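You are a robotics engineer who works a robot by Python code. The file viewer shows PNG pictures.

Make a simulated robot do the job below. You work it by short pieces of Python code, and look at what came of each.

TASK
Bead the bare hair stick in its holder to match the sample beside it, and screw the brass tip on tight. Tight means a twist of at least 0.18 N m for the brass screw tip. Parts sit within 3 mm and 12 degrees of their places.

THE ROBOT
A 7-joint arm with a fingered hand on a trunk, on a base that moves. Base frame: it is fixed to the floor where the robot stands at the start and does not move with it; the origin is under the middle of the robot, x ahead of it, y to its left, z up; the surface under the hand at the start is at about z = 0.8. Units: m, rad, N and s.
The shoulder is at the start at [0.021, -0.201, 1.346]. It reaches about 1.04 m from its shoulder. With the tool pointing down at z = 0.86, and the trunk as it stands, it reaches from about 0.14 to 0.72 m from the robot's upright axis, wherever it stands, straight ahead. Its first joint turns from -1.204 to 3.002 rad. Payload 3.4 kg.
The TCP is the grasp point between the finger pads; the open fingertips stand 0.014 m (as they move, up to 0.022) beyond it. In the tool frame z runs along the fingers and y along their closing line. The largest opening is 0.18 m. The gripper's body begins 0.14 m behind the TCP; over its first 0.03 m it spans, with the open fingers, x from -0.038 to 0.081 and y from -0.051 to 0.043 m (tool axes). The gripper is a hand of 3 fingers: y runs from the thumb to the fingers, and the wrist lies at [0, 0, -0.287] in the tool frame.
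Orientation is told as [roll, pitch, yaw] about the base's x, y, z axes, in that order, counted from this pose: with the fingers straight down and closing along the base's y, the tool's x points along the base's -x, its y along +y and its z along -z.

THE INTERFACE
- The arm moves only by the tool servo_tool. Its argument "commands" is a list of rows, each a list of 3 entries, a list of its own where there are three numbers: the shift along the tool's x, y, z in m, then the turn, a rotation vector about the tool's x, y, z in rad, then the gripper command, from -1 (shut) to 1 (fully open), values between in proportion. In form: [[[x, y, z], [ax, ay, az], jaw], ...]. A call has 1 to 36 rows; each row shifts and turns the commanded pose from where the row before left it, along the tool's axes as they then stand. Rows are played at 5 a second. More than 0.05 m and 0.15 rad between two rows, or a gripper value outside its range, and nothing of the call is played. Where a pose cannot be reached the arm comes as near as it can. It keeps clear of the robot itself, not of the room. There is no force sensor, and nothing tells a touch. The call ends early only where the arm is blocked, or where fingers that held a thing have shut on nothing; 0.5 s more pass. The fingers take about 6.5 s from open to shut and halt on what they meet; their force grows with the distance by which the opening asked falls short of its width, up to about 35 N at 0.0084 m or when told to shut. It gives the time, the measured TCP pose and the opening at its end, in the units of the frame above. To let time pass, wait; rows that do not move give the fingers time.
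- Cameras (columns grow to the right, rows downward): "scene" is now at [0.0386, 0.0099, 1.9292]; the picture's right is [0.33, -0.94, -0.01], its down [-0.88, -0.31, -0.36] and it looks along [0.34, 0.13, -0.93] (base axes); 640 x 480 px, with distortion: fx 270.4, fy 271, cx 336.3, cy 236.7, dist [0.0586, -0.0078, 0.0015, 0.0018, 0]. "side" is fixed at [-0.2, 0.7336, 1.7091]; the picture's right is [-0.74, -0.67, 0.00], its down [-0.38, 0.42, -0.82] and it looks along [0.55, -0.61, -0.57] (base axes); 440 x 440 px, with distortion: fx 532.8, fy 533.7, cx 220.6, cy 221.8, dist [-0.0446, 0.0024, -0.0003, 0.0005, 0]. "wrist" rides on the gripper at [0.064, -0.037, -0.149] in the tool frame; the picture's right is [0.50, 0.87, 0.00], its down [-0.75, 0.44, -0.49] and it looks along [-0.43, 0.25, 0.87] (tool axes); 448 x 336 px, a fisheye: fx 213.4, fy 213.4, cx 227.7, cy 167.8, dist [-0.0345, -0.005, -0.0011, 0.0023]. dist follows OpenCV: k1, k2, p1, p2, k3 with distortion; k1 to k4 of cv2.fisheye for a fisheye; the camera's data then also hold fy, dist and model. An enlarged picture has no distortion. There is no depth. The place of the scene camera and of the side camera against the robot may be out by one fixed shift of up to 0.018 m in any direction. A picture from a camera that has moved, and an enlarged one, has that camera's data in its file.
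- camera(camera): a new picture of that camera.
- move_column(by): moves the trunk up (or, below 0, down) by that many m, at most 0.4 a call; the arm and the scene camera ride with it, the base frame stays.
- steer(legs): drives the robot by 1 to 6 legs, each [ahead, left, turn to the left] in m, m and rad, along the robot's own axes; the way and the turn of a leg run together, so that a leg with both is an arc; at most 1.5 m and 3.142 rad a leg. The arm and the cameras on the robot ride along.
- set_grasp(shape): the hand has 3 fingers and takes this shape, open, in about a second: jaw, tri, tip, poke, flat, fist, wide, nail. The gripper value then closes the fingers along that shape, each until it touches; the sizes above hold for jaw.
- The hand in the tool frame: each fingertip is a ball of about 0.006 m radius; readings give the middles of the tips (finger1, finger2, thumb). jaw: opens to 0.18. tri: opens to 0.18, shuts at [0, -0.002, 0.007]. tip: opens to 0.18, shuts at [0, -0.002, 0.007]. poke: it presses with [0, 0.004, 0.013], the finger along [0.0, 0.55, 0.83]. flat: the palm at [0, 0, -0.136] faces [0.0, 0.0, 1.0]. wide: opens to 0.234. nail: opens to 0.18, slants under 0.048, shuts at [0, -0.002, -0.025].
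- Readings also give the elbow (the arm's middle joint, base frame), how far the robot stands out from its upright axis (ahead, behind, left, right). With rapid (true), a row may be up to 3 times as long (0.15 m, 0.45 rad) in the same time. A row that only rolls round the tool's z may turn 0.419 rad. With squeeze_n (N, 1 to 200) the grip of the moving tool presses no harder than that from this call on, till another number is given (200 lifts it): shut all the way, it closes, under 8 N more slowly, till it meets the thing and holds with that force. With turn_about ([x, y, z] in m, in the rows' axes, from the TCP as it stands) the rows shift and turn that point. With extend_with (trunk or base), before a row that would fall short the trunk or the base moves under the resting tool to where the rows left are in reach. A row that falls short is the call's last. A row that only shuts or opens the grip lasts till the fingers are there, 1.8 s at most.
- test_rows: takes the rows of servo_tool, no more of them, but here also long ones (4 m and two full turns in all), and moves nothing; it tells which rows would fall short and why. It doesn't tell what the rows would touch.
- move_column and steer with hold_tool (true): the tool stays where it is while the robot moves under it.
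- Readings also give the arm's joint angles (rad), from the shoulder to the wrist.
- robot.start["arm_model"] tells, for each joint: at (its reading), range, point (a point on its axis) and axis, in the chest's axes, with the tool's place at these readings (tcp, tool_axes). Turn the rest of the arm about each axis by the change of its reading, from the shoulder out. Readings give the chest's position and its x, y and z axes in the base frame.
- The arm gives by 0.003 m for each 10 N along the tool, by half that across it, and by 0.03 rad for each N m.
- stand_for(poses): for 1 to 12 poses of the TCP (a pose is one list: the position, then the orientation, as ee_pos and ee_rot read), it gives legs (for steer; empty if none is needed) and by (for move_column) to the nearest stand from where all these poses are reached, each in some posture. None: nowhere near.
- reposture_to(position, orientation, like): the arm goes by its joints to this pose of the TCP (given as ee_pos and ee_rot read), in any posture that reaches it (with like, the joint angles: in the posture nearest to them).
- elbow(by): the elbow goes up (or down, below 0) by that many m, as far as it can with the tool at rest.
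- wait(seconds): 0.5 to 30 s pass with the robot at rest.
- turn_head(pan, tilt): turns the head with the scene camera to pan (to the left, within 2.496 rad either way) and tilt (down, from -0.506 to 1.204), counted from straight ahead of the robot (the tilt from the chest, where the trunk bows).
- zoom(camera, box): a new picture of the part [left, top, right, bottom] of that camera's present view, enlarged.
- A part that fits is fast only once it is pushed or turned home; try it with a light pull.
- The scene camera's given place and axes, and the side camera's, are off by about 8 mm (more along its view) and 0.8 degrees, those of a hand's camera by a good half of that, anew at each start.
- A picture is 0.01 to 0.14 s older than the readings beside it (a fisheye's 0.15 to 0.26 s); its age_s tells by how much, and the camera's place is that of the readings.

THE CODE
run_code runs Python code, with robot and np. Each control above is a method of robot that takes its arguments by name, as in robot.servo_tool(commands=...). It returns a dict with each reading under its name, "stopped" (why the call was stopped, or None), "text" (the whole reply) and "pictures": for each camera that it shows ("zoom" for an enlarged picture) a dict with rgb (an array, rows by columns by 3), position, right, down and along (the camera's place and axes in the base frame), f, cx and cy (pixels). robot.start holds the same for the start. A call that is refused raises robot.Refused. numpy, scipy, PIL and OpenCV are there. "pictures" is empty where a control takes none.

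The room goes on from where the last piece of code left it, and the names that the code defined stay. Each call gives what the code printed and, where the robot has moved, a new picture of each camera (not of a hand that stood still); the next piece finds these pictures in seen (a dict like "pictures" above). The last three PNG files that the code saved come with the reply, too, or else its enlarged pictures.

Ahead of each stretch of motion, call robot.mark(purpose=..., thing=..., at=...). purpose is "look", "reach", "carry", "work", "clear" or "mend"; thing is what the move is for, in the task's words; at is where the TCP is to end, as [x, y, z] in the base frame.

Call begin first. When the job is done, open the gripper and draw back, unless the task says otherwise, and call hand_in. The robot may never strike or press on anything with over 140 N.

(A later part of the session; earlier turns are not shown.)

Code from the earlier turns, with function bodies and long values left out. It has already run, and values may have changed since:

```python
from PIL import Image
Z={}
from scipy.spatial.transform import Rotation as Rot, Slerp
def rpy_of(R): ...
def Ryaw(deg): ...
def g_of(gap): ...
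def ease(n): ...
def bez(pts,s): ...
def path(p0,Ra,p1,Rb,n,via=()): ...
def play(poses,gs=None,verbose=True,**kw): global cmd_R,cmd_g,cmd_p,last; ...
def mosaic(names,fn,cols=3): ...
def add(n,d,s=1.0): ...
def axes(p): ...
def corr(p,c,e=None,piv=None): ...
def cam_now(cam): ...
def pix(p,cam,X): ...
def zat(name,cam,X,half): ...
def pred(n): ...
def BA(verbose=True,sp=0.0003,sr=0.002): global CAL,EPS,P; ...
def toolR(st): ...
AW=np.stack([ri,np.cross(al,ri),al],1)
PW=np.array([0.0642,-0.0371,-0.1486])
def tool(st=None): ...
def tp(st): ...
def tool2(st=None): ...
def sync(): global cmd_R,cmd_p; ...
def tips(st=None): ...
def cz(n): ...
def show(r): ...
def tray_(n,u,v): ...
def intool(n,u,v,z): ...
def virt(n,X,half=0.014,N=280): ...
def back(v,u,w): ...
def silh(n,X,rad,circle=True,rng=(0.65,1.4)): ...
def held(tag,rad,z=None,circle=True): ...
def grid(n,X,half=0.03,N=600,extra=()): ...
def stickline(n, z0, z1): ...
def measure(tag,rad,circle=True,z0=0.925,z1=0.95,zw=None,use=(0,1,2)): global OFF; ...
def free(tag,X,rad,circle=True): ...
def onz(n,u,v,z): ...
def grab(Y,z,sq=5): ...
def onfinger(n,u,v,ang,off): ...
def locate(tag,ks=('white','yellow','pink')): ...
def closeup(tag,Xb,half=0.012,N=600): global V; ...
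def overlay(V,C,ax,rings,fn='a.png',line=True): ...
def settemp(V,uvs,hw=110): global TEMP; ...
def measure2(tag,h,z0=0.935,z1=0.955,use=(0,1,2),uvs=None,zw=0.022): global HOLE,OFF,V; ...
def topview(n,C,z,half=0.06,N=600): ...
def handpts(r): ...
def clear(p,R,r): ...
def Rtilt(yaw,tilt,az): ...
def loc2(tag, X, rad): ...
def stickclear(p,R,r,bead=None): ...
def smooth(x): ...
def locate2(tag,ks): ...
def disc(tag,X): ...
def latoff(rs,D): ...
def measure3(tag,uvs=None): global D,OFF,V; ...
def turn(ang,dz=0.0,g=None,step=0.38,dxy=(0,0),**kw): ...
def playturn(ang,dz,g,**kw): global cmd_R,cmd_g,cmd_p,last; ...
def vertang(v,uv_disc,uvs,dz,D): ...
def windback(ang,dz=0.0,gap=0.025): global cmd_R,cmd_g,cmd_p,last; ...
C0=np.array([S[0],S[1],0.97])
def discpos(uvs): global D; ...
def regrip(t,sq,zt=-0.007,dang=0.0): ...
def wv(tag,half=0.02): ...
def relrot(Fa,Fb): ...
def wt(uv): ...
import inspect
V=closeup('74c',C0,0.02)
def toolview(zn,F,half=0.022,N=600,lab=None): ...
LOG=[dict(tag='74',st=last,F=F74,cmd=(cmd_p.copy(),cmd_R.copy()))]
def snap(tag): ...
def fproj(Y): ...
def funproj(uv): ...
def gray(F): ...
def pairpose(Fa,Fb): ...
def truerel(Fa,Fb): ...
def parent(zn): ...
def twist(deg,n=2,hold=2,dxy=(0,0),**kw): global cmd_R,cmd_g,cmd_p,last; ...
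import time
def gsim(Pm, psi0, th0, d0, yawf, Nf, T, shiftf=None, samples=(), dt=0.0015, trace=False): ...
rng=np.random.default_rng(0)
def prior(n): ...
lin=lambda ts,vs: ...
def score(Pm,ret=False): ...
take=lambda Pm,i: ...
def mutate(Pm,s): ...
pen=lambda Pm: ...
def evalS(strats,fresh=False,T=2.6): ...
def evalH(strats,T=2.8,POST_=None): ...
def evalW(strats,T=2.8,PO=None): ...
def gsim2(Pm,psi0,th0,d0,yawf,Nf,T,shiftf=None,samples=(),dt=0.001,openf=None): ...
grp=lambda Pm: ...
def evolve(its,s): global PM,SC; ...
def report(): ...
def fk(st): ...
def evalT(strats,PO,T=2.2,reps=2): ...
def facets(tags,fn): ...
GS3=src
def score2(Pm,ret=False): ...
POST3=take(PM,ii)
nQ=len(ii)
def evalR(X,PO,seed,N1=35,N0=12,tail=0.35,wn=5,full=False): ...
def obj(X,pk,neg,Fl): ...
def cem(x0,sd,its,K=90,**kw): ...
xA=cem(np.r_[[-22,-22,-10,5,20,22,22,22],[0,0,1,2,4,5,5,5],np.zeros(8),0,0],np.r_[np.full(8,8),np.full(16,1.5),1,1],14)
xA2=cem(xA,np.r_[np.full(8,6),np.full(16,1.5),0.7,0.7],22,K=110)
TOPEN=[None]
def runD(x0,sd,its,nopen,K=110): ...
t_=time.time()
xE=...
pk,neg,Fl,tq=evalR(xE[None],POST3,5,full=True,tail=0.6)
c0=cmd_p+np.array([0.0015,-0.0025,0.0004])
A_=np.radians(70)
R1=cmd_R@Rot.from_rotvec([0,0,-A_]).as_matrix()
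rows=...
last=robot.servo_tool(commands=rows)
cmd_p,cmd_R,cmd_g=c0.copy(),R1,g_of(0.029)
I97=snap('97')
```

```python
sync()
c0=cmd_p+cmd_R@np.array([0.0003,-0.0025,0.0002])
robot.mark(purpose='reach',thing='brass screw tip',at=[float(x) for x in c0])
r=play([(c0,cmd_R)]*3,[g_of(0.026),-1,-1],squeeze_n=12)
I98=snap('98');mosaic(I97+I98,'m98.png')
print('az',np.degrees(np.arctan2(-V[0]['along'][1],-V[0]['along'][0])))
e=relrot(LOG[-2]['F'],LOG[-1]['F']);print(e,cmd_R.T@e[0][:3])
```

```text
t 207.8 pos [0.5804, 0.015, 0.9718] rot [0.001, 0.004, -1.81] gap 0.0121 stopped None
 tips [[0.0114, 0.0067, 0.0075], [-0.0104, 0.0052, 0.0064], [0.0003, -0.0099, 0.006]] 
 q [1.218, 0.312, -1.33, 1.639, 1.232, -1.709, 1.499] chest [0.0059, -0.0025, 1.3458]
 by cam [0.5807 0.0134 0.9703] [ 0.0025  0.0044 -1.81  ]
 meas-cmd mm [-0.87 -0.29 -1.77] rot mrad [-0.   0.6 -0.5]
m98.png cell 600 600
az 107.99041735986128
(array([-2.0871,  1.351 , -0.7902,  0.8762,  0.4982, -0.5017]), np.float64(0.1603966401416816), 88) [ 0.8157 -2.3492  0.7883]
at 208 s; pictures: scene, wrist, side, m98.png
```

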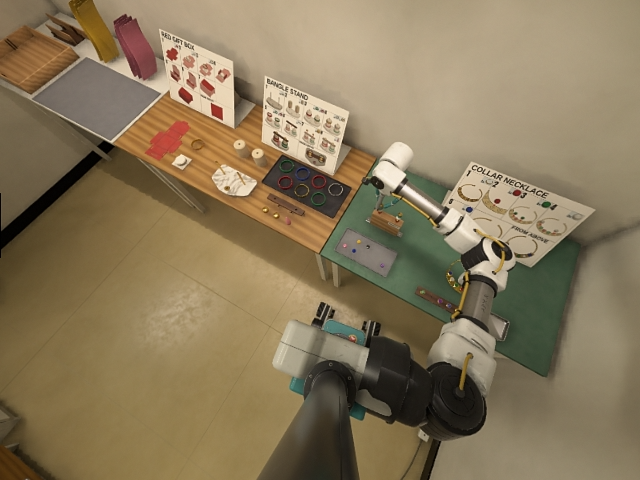

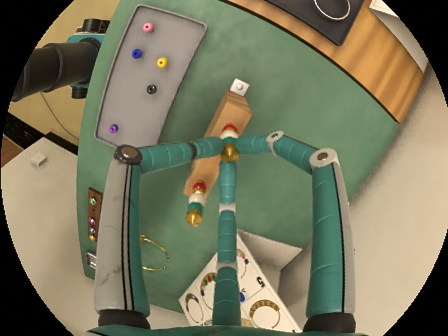

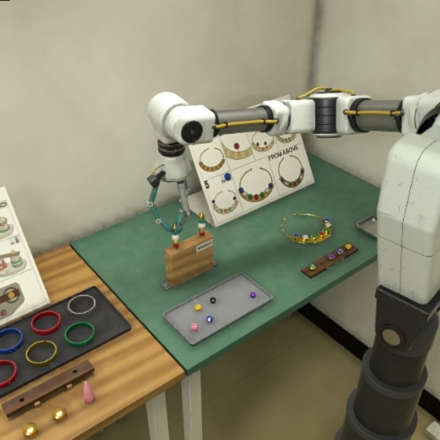

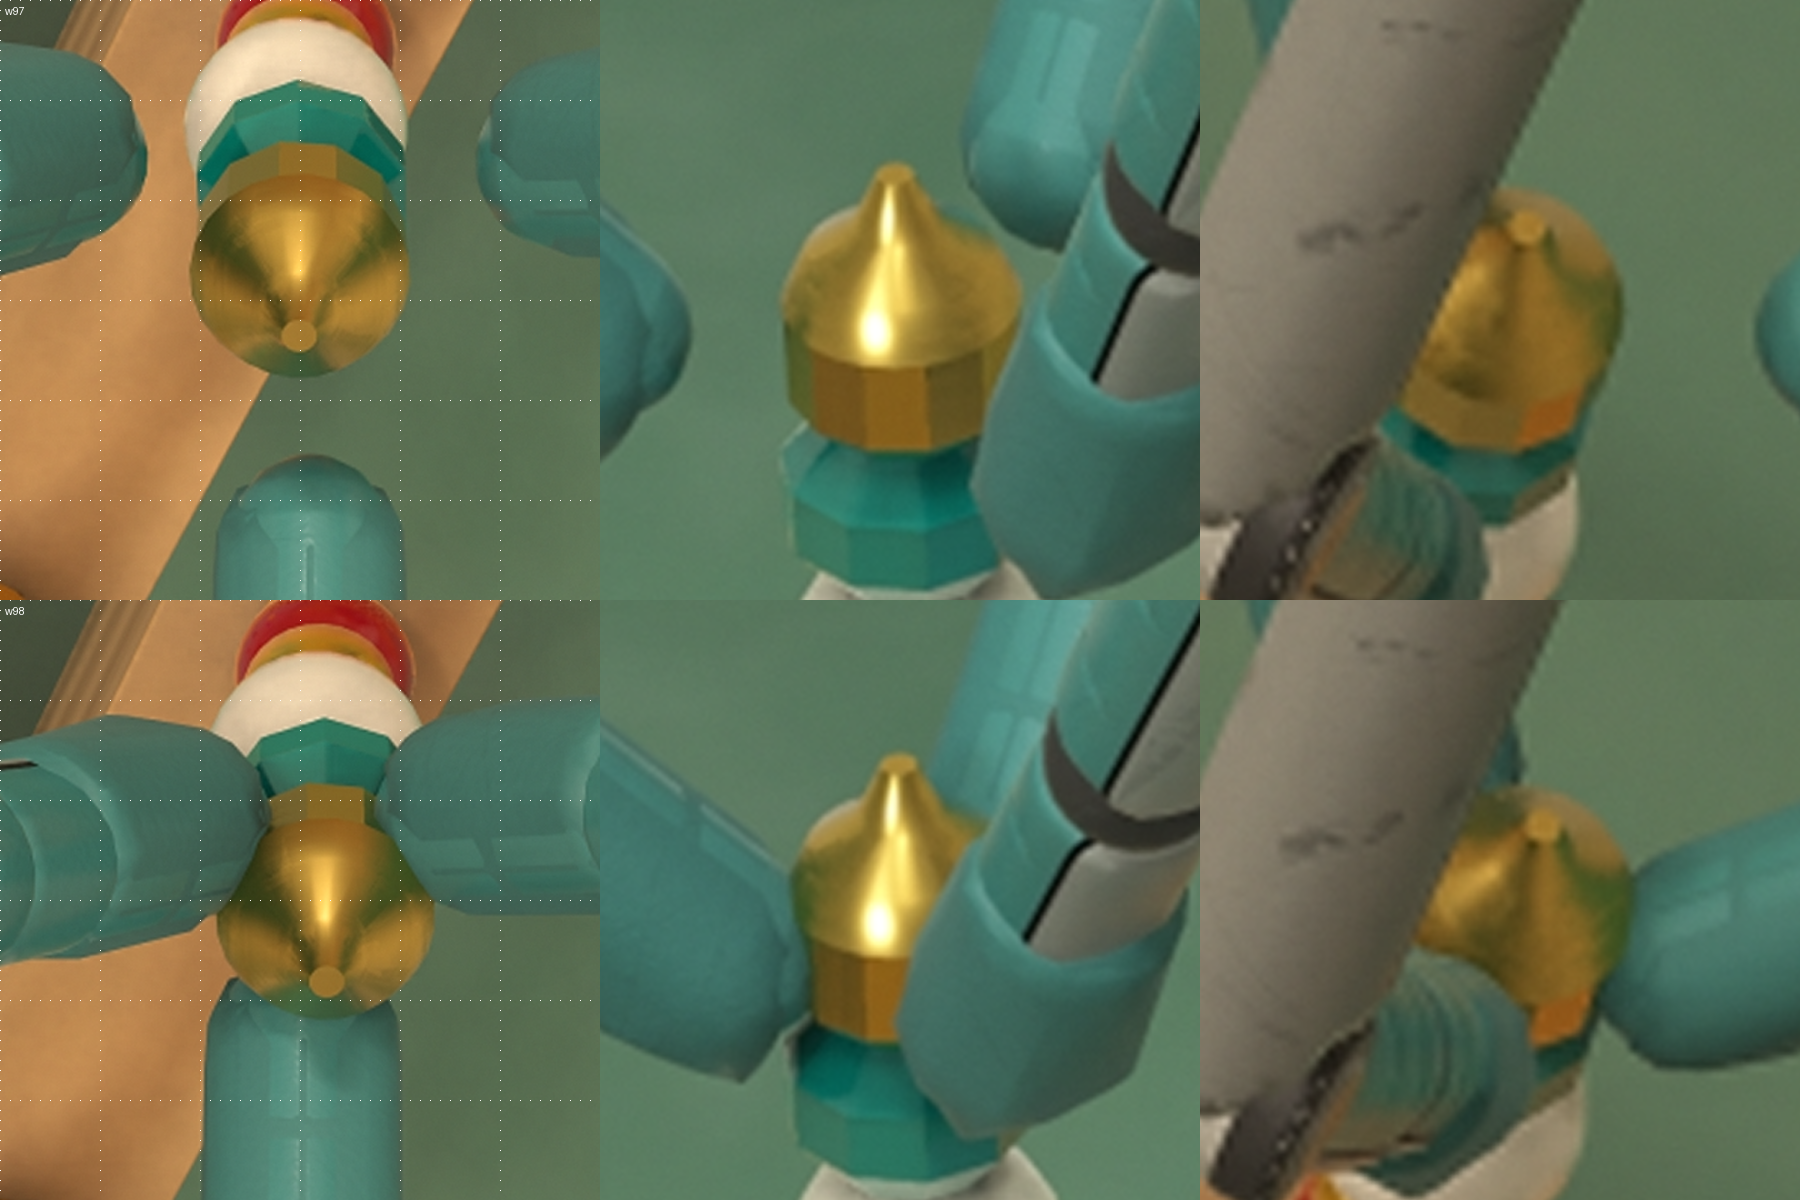

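```python
TOPEN[0]=None
exec(inspect.getsource(evalR).replace("r2.uniform(-15,15,m)","r2.normal(8,3,m)"))
t_=time.time()
xF=cem(np.r_[[-21,-22,-8,20,23,23],[1,2.5,4,6,8,9],[0,0,-0.5,-1,-1.5,-2],1.0,0.7],np.r_[np.full(6,5),np.full(12,1.4),0,0],18,K=100,tail=0.6)
xG=cem(np.r_[[-21,-21,-15,-2,22,23,23],[-1,0.5,2.5,3.5,5,7,8.5],[0,-0.5,-1,-1.3,-1.5,-2.5,-3],1.0,0.7],np.r_[np.full(7,5),np.full(14,1.4),0,0],18,K=100,tail=0.6)
print(time.time()-t_)
```

```text
rot [-21. -20. -10.  22.  23.  22.] 
sx [-0.9  1.   5.   7.1  8.7 10. ] 
sy [ 5.3  4.3  1.6  0.6 -0.8 -1.6] d0 [1.  0.7] 
pk pct [169. 194. 238. 289.] P>180 0.83 neg [-45.   0.] F [30. 47.]
rot [-22. -20. -19.   2.  22.  23.  22.] 
sx [-0.9  0.9  3.1  4.7  6.5  8.1  8.8] 
sy [ 5.1  2.8  0.7  1.7  1.6 -0.5 -1.9] d0 [1.  0.7] 
pk pct [175. 193. 232. 274.] P>180 0.85 neg [-18.   0.] F [33. 53.]
116.15468740463257
at 208 s; pictures: none, as the robot has not moved
```

```python
cands=[np.r_[[-22,-21,-12,10,23,23,22],[-0.5,1,3.5,5.5,7.5,9,9.5],[2,2,1.2,0.6,0,-1,-1.6],1,0.7],
np.r_[[-22,-21,-18,2,23,23,22],[-0.5,1,3,4.7,6.5,8,8.8],[2,2,1.2,1,0.6,-0.5,-1.6],1,0.7],
np.r_[[-22,-21,-18,2,23,23,22],[-0.5,1,3,4.7,6.5,8,8.8],[0,0,0,0,0,-0.5,-1.6],1,0.7],
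np.r_[[-22,-21,-10,20,23,23,10],[-0.5,1.5,4.5,7,8.5,9.5,9.5],[2,2,1.5,0.6,-0.5,-1.5,-1.5],1,0.7],
np.r_[[-22,-21,-10,20,23,23,10],[-0.5,1.5,4.5,7,8.5,9.5,9.5],[0,0,0,0,-0.5,-1.5,-1.5],1,0.7],
np.r_[[-22,-21,-12,10,23,23,22],[0,1,2.5,4,5.5,6.5,7],[1,1,1,0.6,0,-1,-1.6],1,0.7],
np.r_[[-22,-21,-12,10,23,23,22],[-1,0,3,5.5,7.5,9,9.5],[3,3,1.5,1,0.5,-0.5,-1.6],1,0.7]]
pk,neg,Fl=evalR(np.array(cands),take(POST3,np.tile(np.arange(nQ),8)),7,tail=0.6)
for i in range(len(cands)): print(i,np.percentile(pk[i],[10,25,50,75]).round(),(pk[i]>180).mean(),np.percentile(neg[i],[10,50]).round(),np.percentile(Fl[i],[50,90,100]).round())
```

```text
0 [163. 183. 224. 272.] 0.79375 [-61. -14.] [27. 42. 56.]
1 [169. 187. 223. 276.] 0.79375 [-33.   0.] [29. 43. 60.]
2 [149. 171. 202. 251.] 0.6375 [-37.   0.] [25. 39. 50.]
3 [156. 187. 232. 275.] 0.7875 [-60.  -8.] [28. 41. 55.]
4 [139. 166. 206. 263.] 0.6875 [-62. -13.] [25. 37. 51.]
5 [151. 177. 206. 259.] 0.7125 [-33.   0.] [25. 41. 53.]
6 [169. 187. 231. 281.] 0.7875 [-60.   0.] [32. 45. 63.]
at 208 s; pictures: none, as the robot has not moved
```

```python
def stroke(rot,sx,sy,gs=None,**kw):
    global last,cmd_p,cmd_R,cmd_g
    rows=[];a=0;prev=np.zeros(3)
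    for k in range(len(rot)):
        s=np.array([sx[k],sy[k],0])/1000;d_=Rot.from_rotvec([0,0,-a]).apply(s-prev);prev=s;a+=np.radians(rot[k])
        rows.append([[float(x) for x in d_],[0,0,float(np.radians(rot[k]))],-1 if gs is None else gs[k]])
    robot.mark(purpose='work',thing='brass screw tip',at=[float(x) for x in cmd_p+cmd_R@prev])
    last=robot.servo_tool(commands=rows,rapid=True,**kw)
    for rw in rows: cmd_p=cmd_p+cmd_R@np.array(rw[0],float);cmd_R=cmd_R@Rot.from_rotvec(rw[1]).as_matrix()
    cmd_g=rows[-1][2];show(last)
pG=cmd_p.copy()
stroke([-22,-21,-14,10,23,23,22],[-0.5,1,3.5,5.5,7.5,8.8,9.3],[2.5,2.5,1.5,0.8,0.2,-0.8,-1.6],squeeze_n=200)
I99=snap('99');mosaic(I98+I99,'m99.png')
print('az',np.degrees(np.arctan2(-V[0]['along'][1],-V[0]['along'][0])))
```

```text
t 209.5 pos [0.5822, 0.0227, 0.9743] rot [0.007, 0.004, -1.701] gap 0.0001 stopped stopped in row 6: the held thing left the tool; the commanded pose is now the measured one
 tips [[-0.0246, -0.0019, -0.004], [0.0074, -0.0177, -0.0018], [-0.0001, 0.0118, -0.0011]] 
 q [1.239, 0.3, -1.351, 1.63, 1.246, -1.696, 1.403] chest [0.0049, -0.0036, 1.3449]
 by cam [0.5813 0.0209 0.9737] [ 0.0088  0.0044 -1.703 ]
 meas-cmd mm [-0.3  -2.08  1.11] rot mrad [ -3.3  -6.6 474. ]
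m99.png cell 600 600
az 111.78559017461936
at 210 s; pictures: scene, wrist, side, m99.png
```

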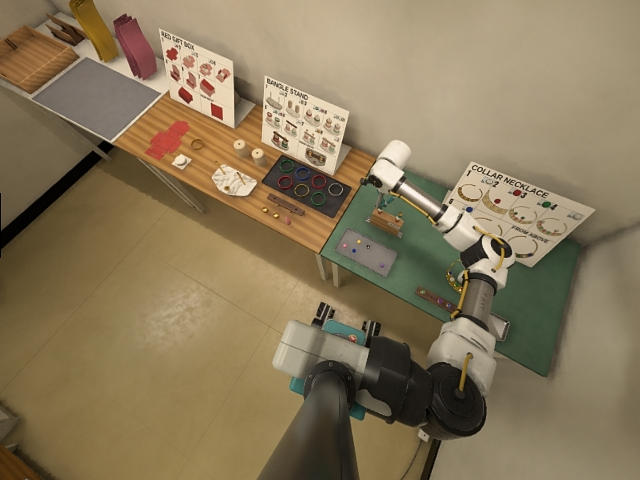

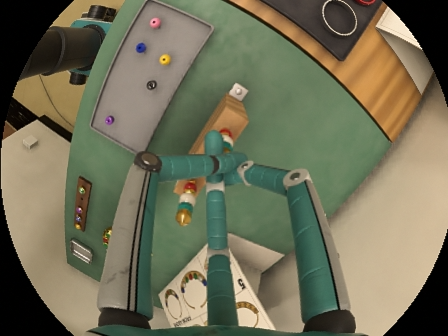

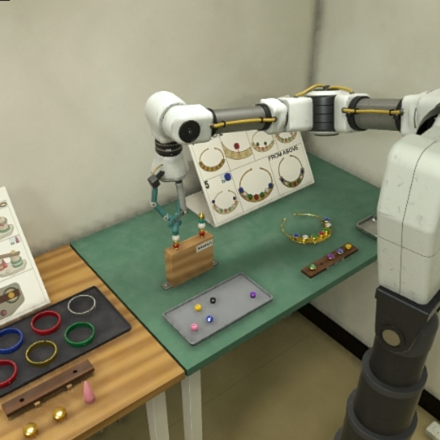

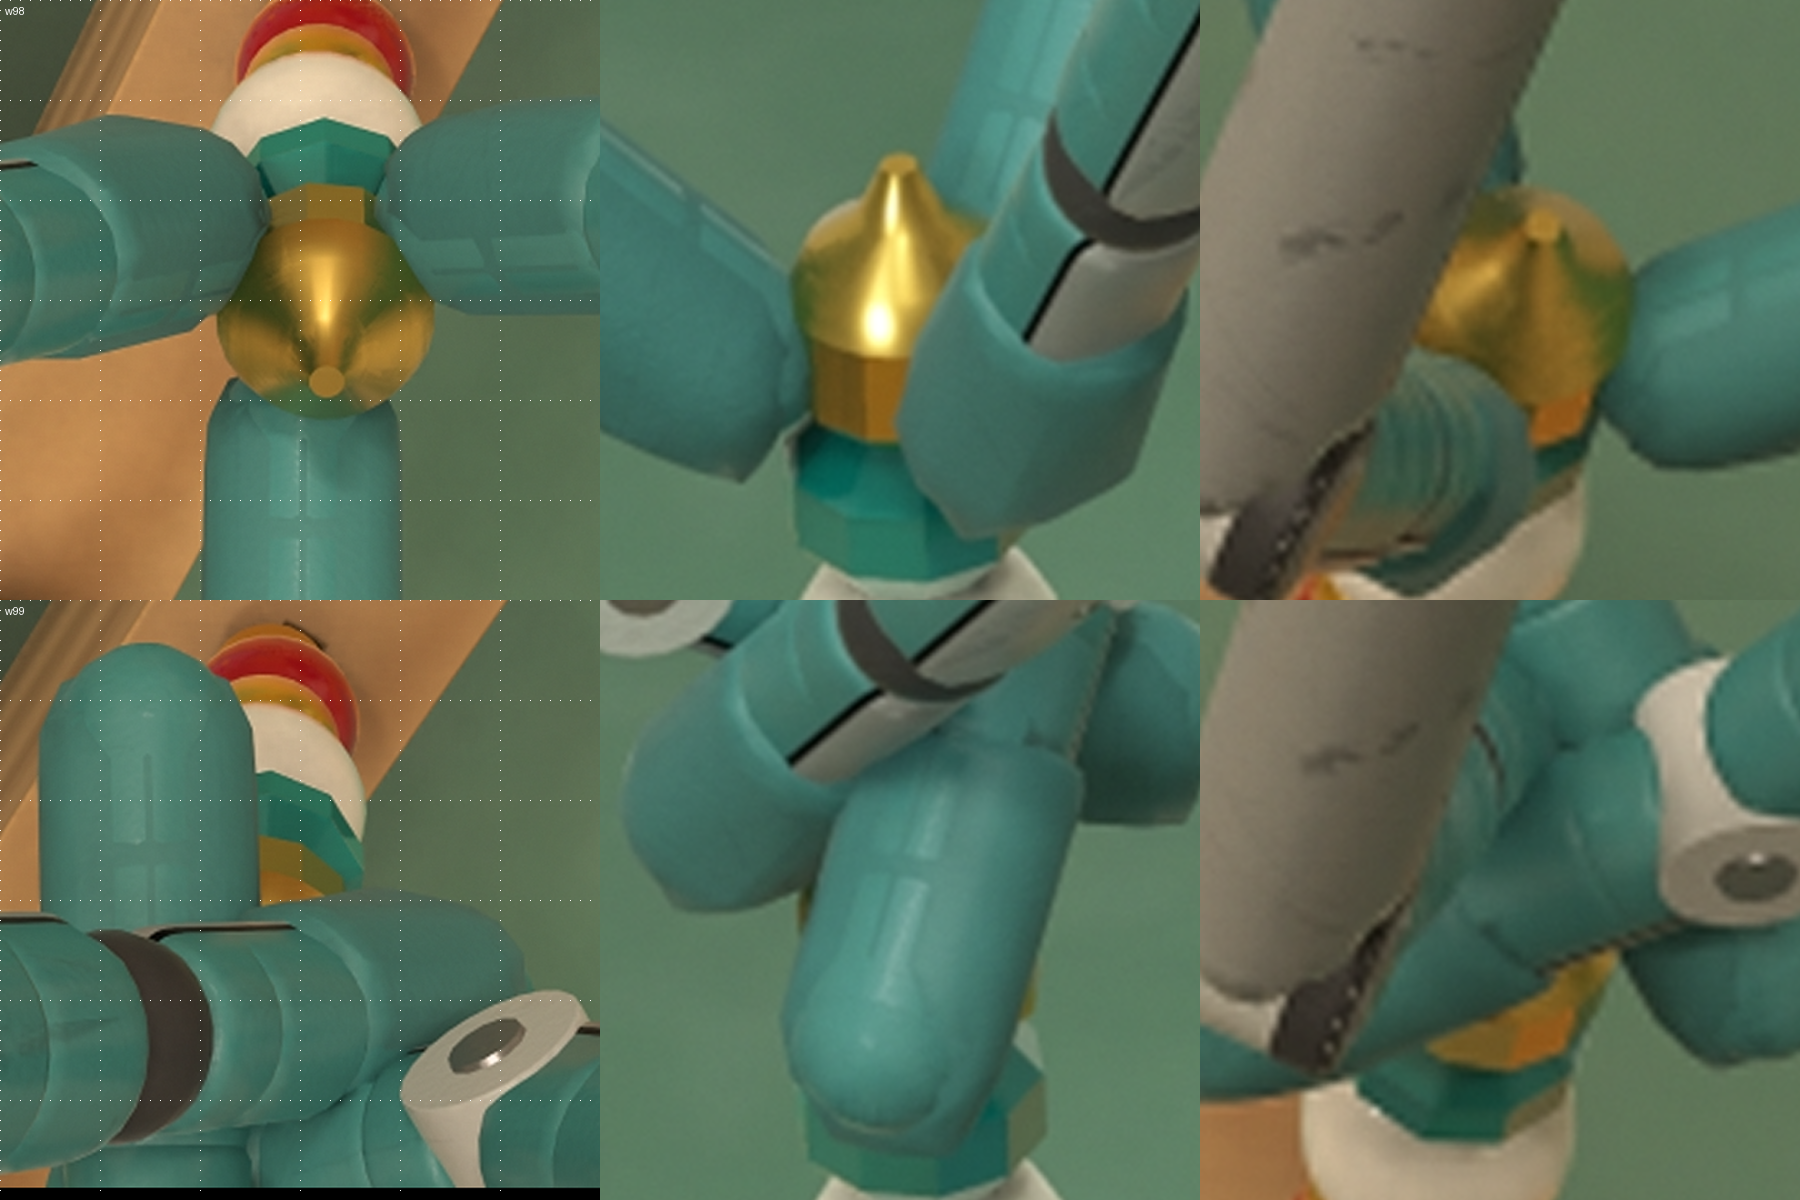

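```python
zat('side99b','side',C0-[0,0,0.012],28);zat('scene99b','scene',C0,22)
ims=[Image.fromarray(virt(n,C0-[0,0,0.008],0.012,600)['rgb']) for n in ['scene93c','scene97c','scene99c']]
ims+=[Image.fromarray(virt('w99c',C0-[0,0,0.008],0.012,600)['rgb']),Image.fromarray(np.asarray(Z['side99b']['rgb']).astype('uint8')).resize((600,600),Image.BICUBIC),Image.fromarray(np.asarray(Z['scene99b']['rgb']).astype('uint8')).resize((600,450),Image.BICUBIC)]
mosaic(ims,'m99b.png');print(last['text'])
```

```text
m99b.png cell 600 600
time: 209.5
ee_pos: [0.5822, 0.0227, 0.9743]
ee_rot: [0.007, 0.004, -1.701]
finger_gap: 0.0001
shape: jaw
fingertips: [[-0.0246, -0.0019, -0.004], [0.0074, -0.0177, -0.0018], [-0.0001, 0.0118, -0.0011]]
joint angles: [1.239, 0.3, -1.351, 1.63, 1.246, -1.696, 1.403]
elbow: [0.3774, -0.2839, 1.2265]
joints allow a turn about the tool's z of: [1.745, -4.363]
trunk travel left (down, up): [-0.451, 0.092]
robot x, y, heading: [0.0028, 0.0016, -0.001]
stands out: [0.626, 0.256, 0.239, 0.359]
chest position: [0.0049, -0.0036, 1.3449]
chest axes: [[1.0, 0.0, -0.0078], [0.0, 1.0, 0.0025], [0.0078, -0.0025, 1.0]]
head pan, tilt: [0.339, 1.201]
stopped in row 6: the held thing left the tool; the commanded pose is now the measured one
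at 212 s; pictures: m99b.png
```

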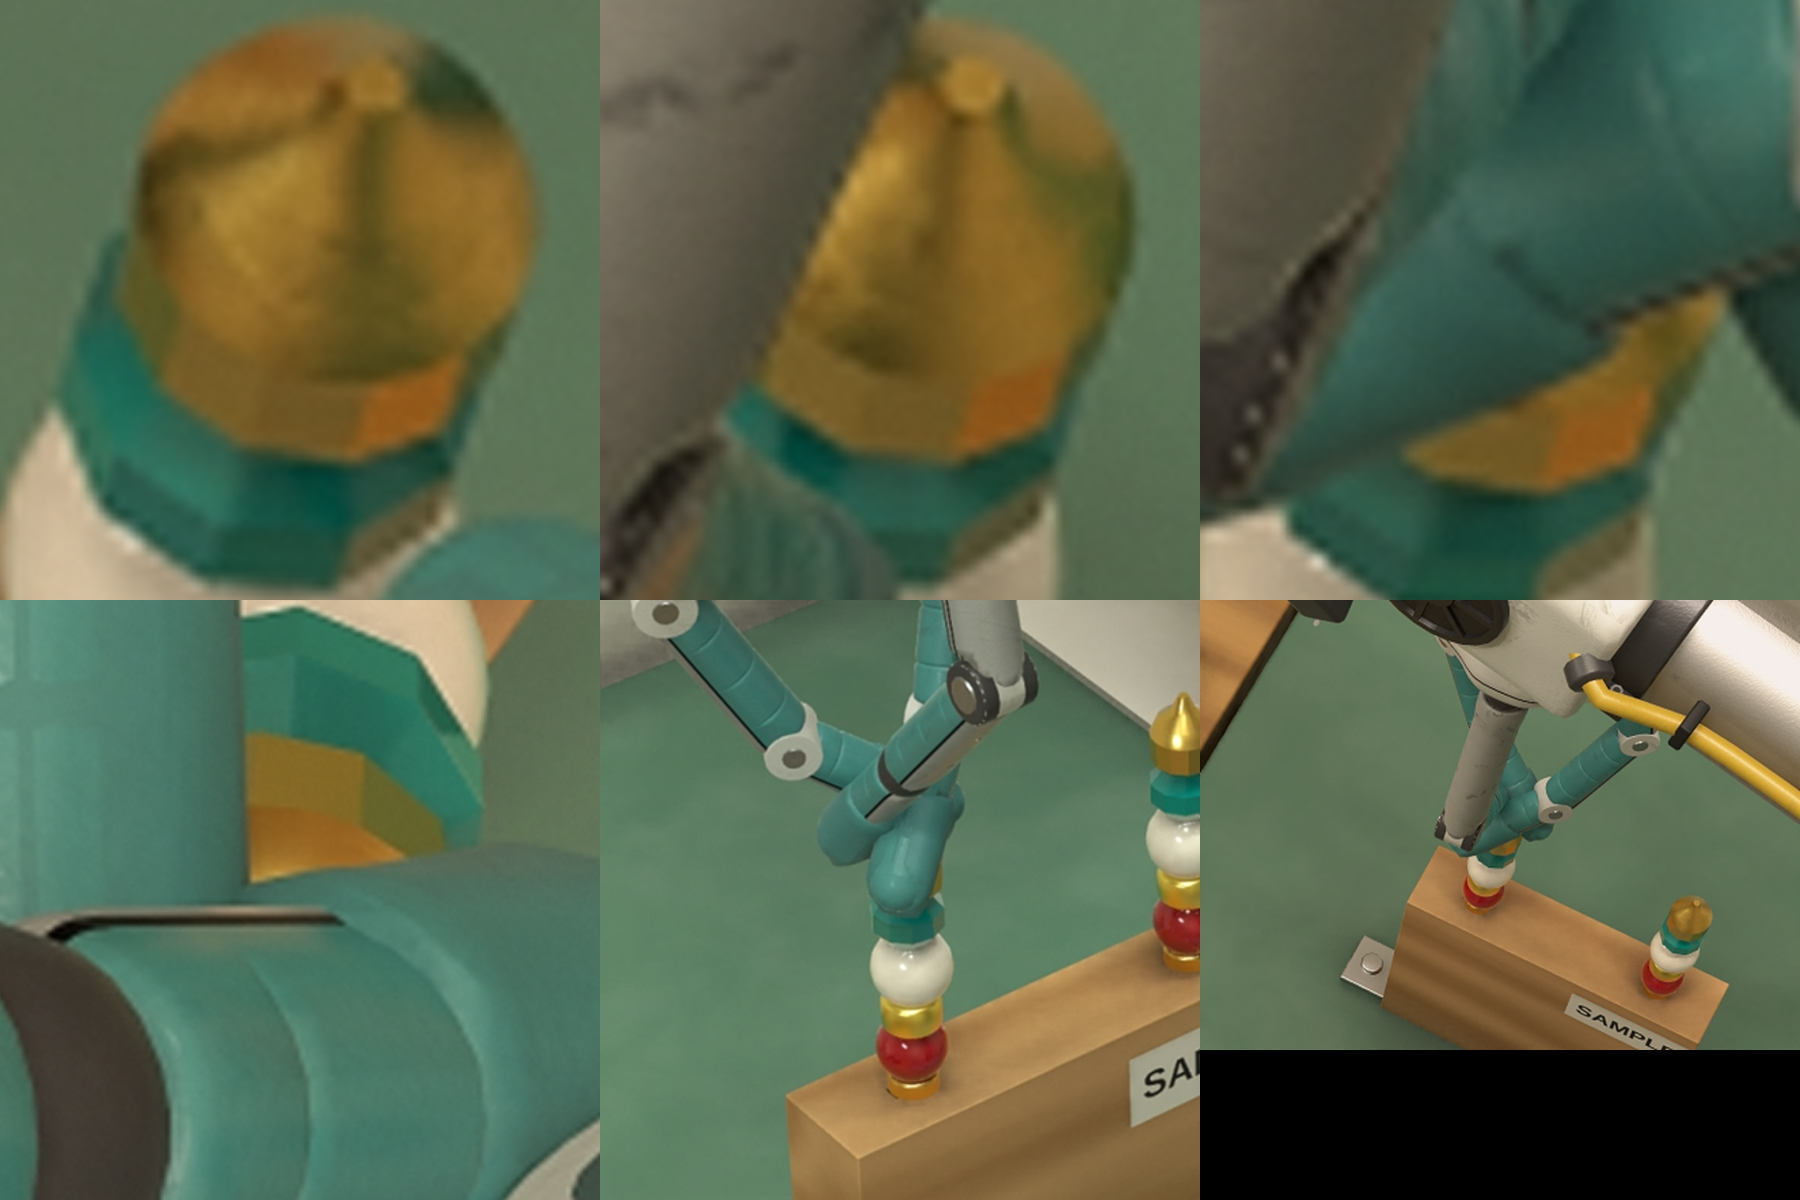

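```python
I100=snap('100')
zat('side100b','side',C0-[0,0,0.012],28)
mosaic(I100+[Image.fromarray(np.asarray(LOG[-1]['F']['rgb']).astype('uint8')[80:,80:370]).resize((600,530),Image.BICUBIC)]+[Image.fromarray(np.asarray(Z[n]['rgb']).astype('uint8')).resize((600,600),Image.BICUBIC) for n in ('side99b','side100b')],'m100.png')
F=LOG[-1]['F'];R_=Rot.from_matrix(axes(F)@AW.T).as_matrix();print(F['position']-R_@PW,rpy_of(R_));print(relrot(LOG[-2]['F'],F))
```

```text
m100.png cell 600 600
[0.5822 0.022  0.976 ] [ 0.0069  0.0054 -1.7016]
(array([ 0.5313,  0.4979,  2.2023,  0.5532, -1.369 ,  0.7112]), np.float64(0.06546683101756712), 87)
at 215 s; pictures: m100.png
```

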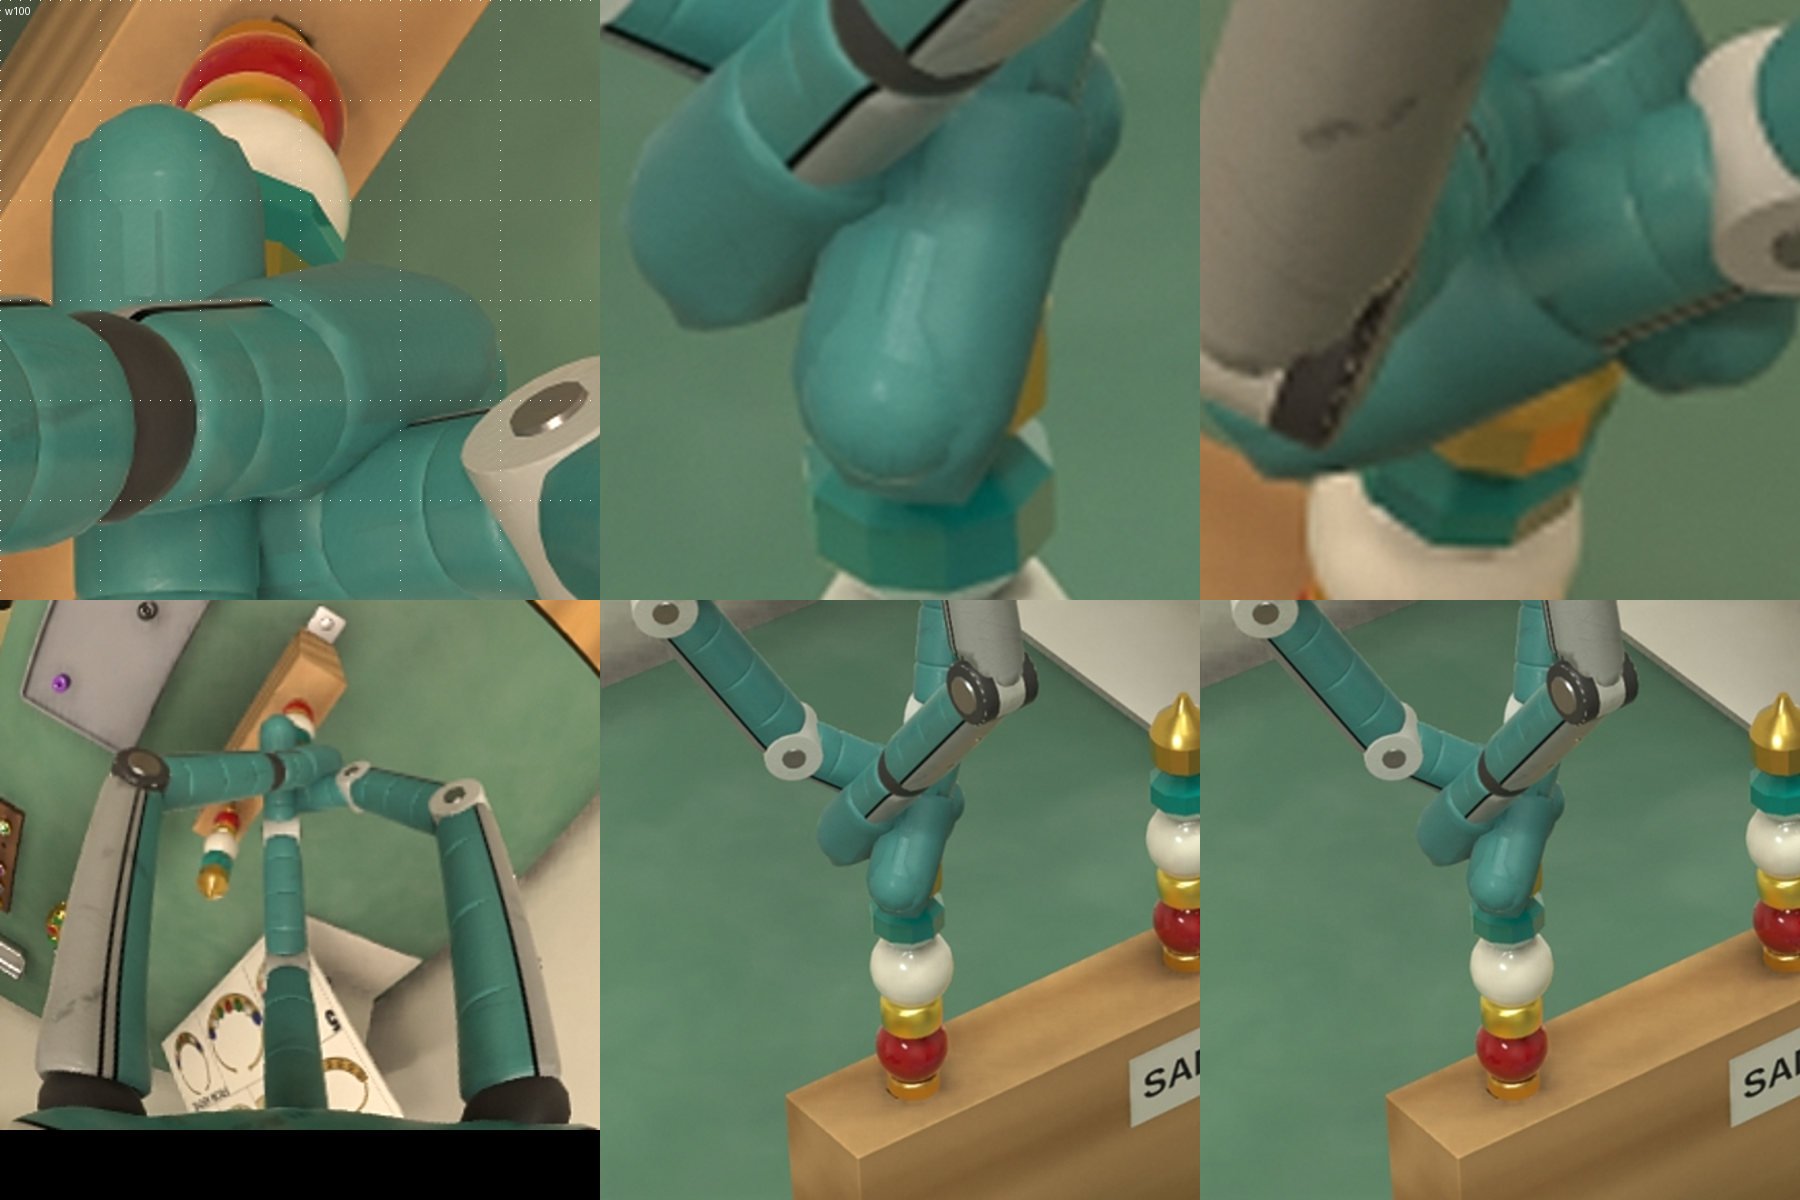

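```python
cmd_p=np.array([0.5822,0.0222,0.9748]);cmd_R=tool2()[1]
c1=cmd_p+np.array([0,-0.003,0.036])
robot.mark(purpose='clear',thing='brass screw tip',at=[float(x) for x in c1])
ps=[(cmd_p+np.array([0,-0.003*s*s,0.036*s]),cmd_R) for s in (0.07,0.18,0.33,0.52,0.73,0.9,1.0,1.0)]
r=play(ps,[-1,-1,-1,-1,-1,g_of(0.02),g_of(0.032),g_of(0.032)])
I101=snap('101');mosaic(I101,'m101.png');facets(['87c','93c','97c','101c'],'m101b.png')
```

```text
t 217.0 pos [0.5822, 0.0185, 1.01] rot [0.007, 0.004, -1.697] gap 0.0324 stopped None
 tips [[0.0199, 0.0125, 0.0069], [-0.0188, 0.0105, 0.0072], [-0.0007, -0.0224, 0.0064]] 
 q [1.279, 0.305, -1.312, 1.653, 1.29, -1.751, 1.412] chest [0.0049, -0.0035, 1.3449]
 by cam [0.5809 0.0169 1.0099] [ 0.0067  0.0063 -1.699 ]
 meas-cmd mm [-0.66 -1.51 -0.87] rot mrad [1.1 0.9 4. ]
m101.png cell 600 600
m101b.png cell 450 450
at 217 s; pictures: scene, wrist, side, m101.png, m101b.png
```

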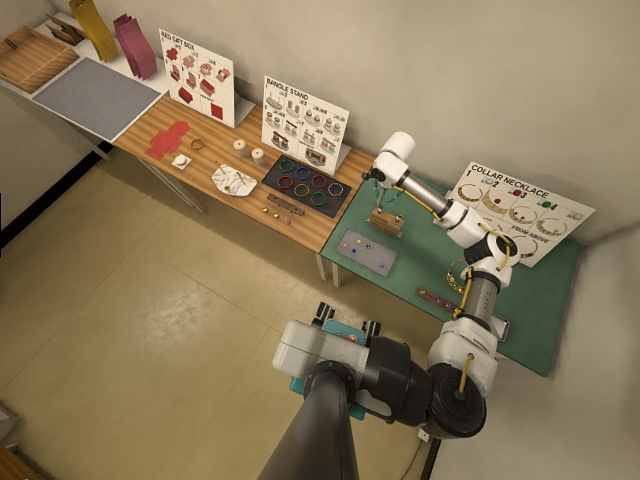

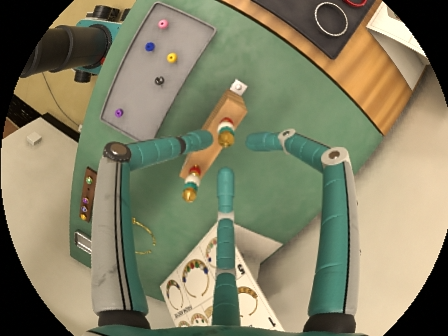

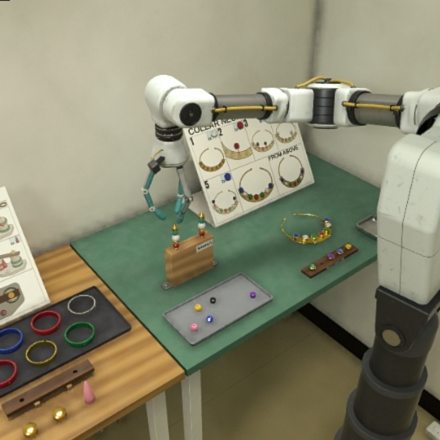

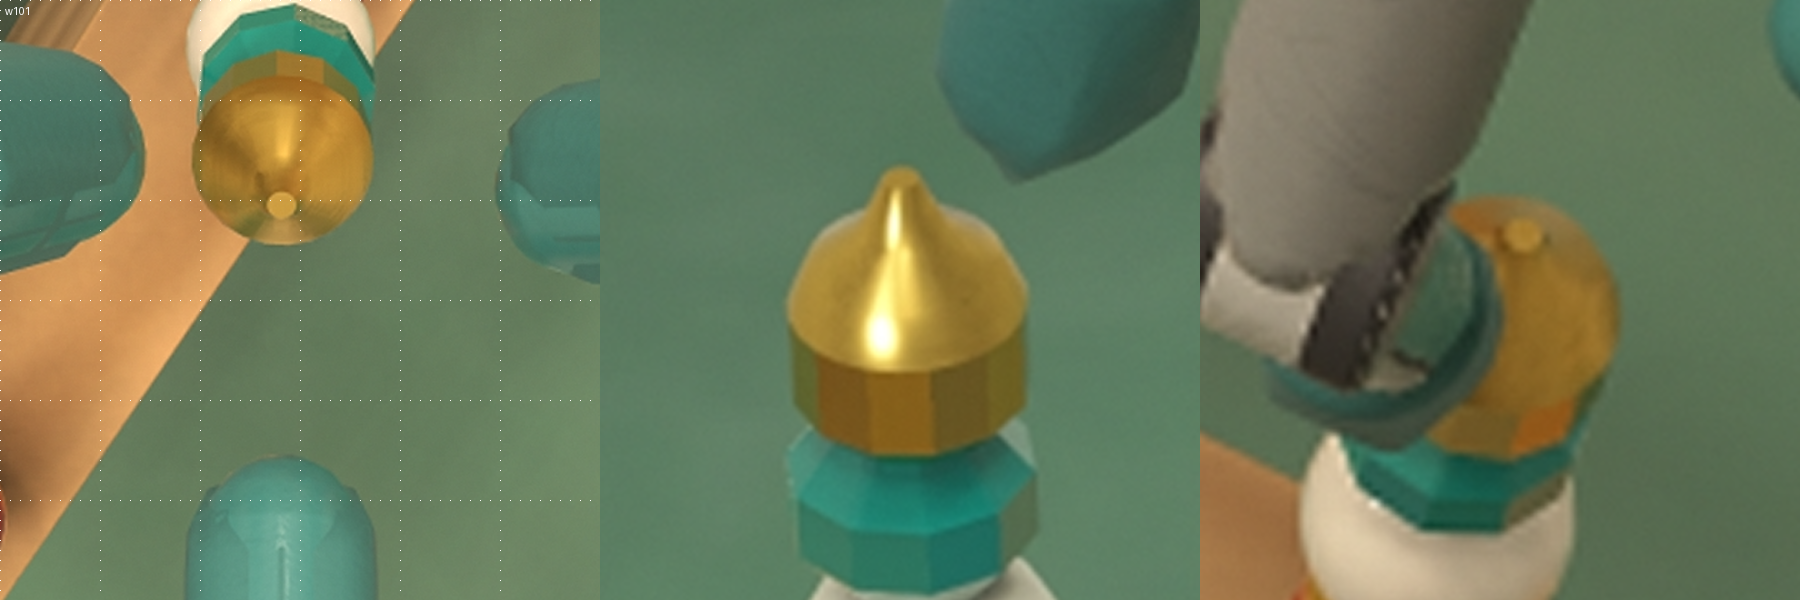

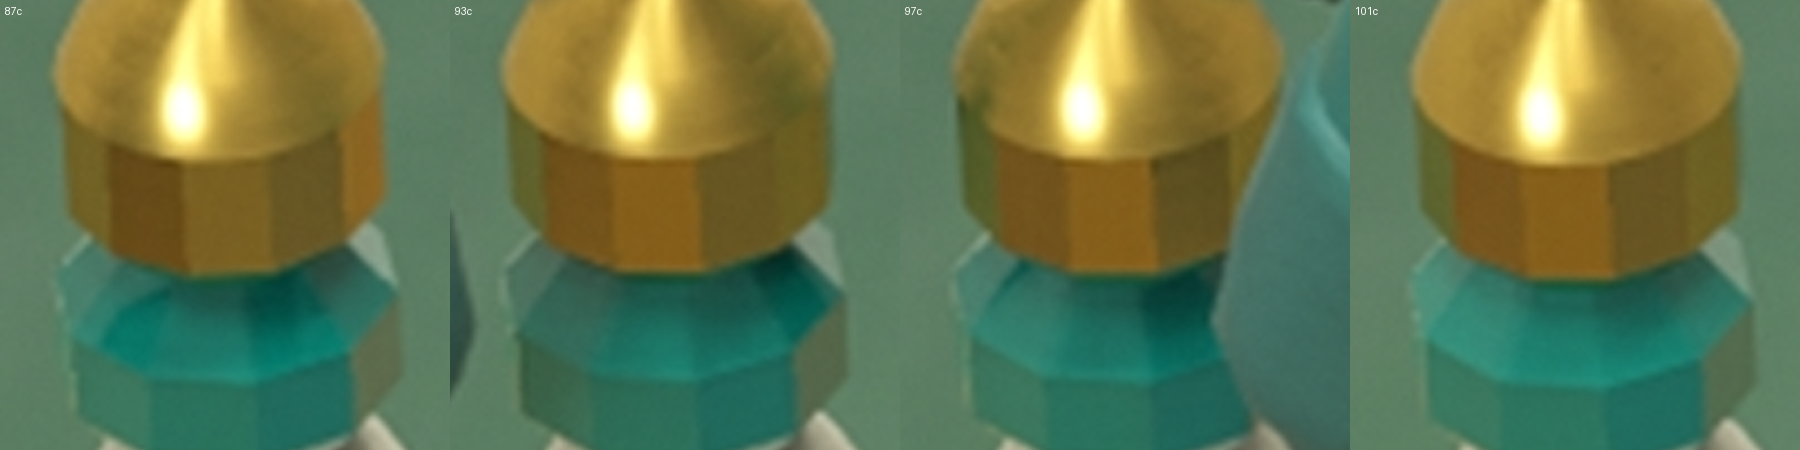

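```python
CS=np.array([0.569,-0.064,0.9705])
for tag,X in (('mine',C0),('samp',CS)):
    zat('sA'+tag,'side',X,20);zat('sB'+tag,'side',X-[0,0,0.026],22);zat('cA'+tag,'scene',X-[0,0,0.02],14)
ims=[Image.fromarray(virt('sA'+t,X-[0,0,0.006],0.014,450)['rgb']) for t,X in (('mine',C0),('samp',CS))]+[Image.fromarray(virt('sB'+t,X-[0,0,0.028],0.043,450)['rgb']) for t,X in (('mine',C0),('samp',CS))]
mosaic(ims,'m102.png',4)
for t,X in (('mine',C0),('samp',CS)):
    v=virt('sA'+t,X,0.014,50);print(t,np.degrees(np.arctan2(-v['along'][1],-v['along'][0])))
print('holder line',np.degrees(np.arctan2(*(C0-CS)[[1,0]])))
src=inspect.getsource(gsim2).replace('def gsim2','def gsim4').replace("Nc=np.zeros((n,1))","Nc=np.zeros((n,1));ramp=col('ramp');ts=col('ts');W=np.concatenate([np.ones((n,2)),ts],1);tg=rt.mean(1,keepdims=True)+col('cen')*(rt-rt.mean(1,keepdims=True))")
src=src.replace("Nc=Nc+np.clip(N-Nc,-rel*dt,80*dt)","Nc=N")
src=src.replace("fm=mix*fn.mean(1,keepdims=True)+(1-mix)*fn;I=np.clip(I+np.clip(gI*(Nc-fm),-60,60)*dt,-30,60)","fm=mix*fn[:,:2].mean(1,keepdims=True)+(1-mix)*fn[:,2:];tg=np.maximum(tg-np.clip(gI*(Nc-fm),-rel,ramp)*dt,-20);tg=np.where(Nc<0.1,12.5,tg)")
src=src.replace("push=np.minimum(Nc+I+kr*(rad-rt+Nc/15),np.maximum(kr,45/(10.5+amin))*(rad+amin))","push=kr*W*(rad-tg)")
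exec(src)
BND=dict(kl=(0.6,3),kr=(1.5,8),mu=(0.15,1.4),cf=(0.12,8),cj=(0.03,0.15),ns=(0.5,1.5),ts=(0.8,2),l0=(0.3,1.1),t0=(3,8),gI=(0.2,6),rb=(4.2,6),ks=(8,50),tilt=(0.005,0.2),cen=(0.05,1),ramp=(14,70),mix=(0.05,1),rel=(0.1,30),amin=(1,1.01))
def score2(Pm,ret=False):
    rs=[];os_=[];tqs=[]
    def add(o,ob,sg):
        m=np.stack([o[k] for k in sorted(o)],1);os_.append(m);rs.append(((m-np.array(ob))/np.array(sg)).reshape(len(m),-1));return m
    o,tq=gsim4(Pm,-2.5,-2,-0.3+0.5j+Pm['e1'],lin([0.7,1.1,3.2,4.0],np.radians([0,22,22,117])),lambda t:12 if t<3.2 else 17,5.0,samples=(0.6,1.85,2.85,4.95),shiftf=lambda t:(-4.2-0.5j)*np.exp(0.384j)*np.clip((t-3.2)/0.6,0,1));tqs.append(tq)
    s=[0.5,0.4,0.8,2.5,1.5,1.5];m=add(o,[[0.6,0,-0.4,-2,12.3,13.2],[2.1,2.0,0.3,2.2,11.8,11],[1.5,1.45,0.2,2.2,11.5,11],[9.5,-8.8,1.3,0,0.7,2.5]],[s,s,s,[1.5,2,2,9,2,2]])
    rs.append(((m[:,2]-m[:,1])[:,:2]+0.57)/0.15)
    o,tq=gsim4(Pm,-14.5,2.5,-1.0-0.3j+Pm['e2'],lin([0.9,2.3],[0,np.radians(35)]),lambda t:28,2.65,samples=(0.7,2.6));tqs.append(tq)
    add(o,[[0.7,1.9,-1.2,-4,11,11],[3.4,4.3,-2.2,7,9,11]],[0.8,0.8,1.5,5,3,3])
    o,tq=gsim4(Pm,-7.5,1.5,-0.5+1.5j+Pm['e3'],lin([0.9,1.1,1.3,1.5,3.6,3.8,4.0],np.radians([0,5,15,20,20,25.7,49.5])),lambda t:35 if t<2.3 else 0 if t<2.6 else 30,5.1,samples=(0.7,1.85,3.05,4.45,5.05));tqs.append(tq)
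    add(o,[[0.3,0.2,-0.9,-6,11.8,13.1],[4.3,5.3,-0.4,-5,10,11.2],[0.2,-0.3,-1.9,7,10.4,14.1],[8.7,12.8,4,-6,0.3,7],[10.4,12.3,5.5,-6,-0.5,6]],[[0.6,0.6,1,5,1.5,1.5],[0.6,0.6,1.2,5,1.5,1.5],[1,1,1.5,5,1.5,1.5],[1.2,1.2,2,5,2,2],[1.2,1.2,1.5,5,2,2]])
    tt=0.5+0.2*np.arange(7);fx,fy=lin(tt,[0,-0.5,1,3.5,5.5,7.5,8.5]),lin(tt,[0,2.5,2.5,1.5,0.8,0.2,-0.6])
    o,tq=gsim4(Pm,8,0,1.5+0.5j+Pm['e2'],lin(tt,np.radians([0,-22,-43,-57,-47,-24,-6])),lambda t:12 if t<0.55 else 35,2.2,samples=(2.15,),shiftf=lambda t:fx(t)+1j*fy(t));tqs.append(tq)
    m=o[2.15];os_.append(m[:,None]);rs.append(np.c_[np.maximum(m[:,4]+5,0)/4,np.maximum(m[:,5]+3,0)/4,np.maximum(m[:,2]+6,0)/2])
    R_=np.nan_to_num(np.concatenate(rs,1),nan=50);sc=(4*np.log1p(R_**2/4)).sum(1)
    return (sc,os_,tqs) if ret else sc
t_=time.time();PM=prior(2400);PM['shape']=rng.choice([0,1,4],2400)
grp=lambda Pm:np.minimum(Pm['shape'],2)*5+np.where(Pm['mu']<0.4,4,np.digitize(Pm['cf'],[0.4,1.0,2.5]))
SC=score2(PM)+pen(PM);evolve(7,0.18);print(time.time()-t_,SC.min())
```

```text
m102.png cell 450 450
mine 137.83026199554308
samp 134.2920873146773
holder line 80.89282142532021
108.66579914093018 86.65009219143725
at 217 s; pictures: m102.png
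```

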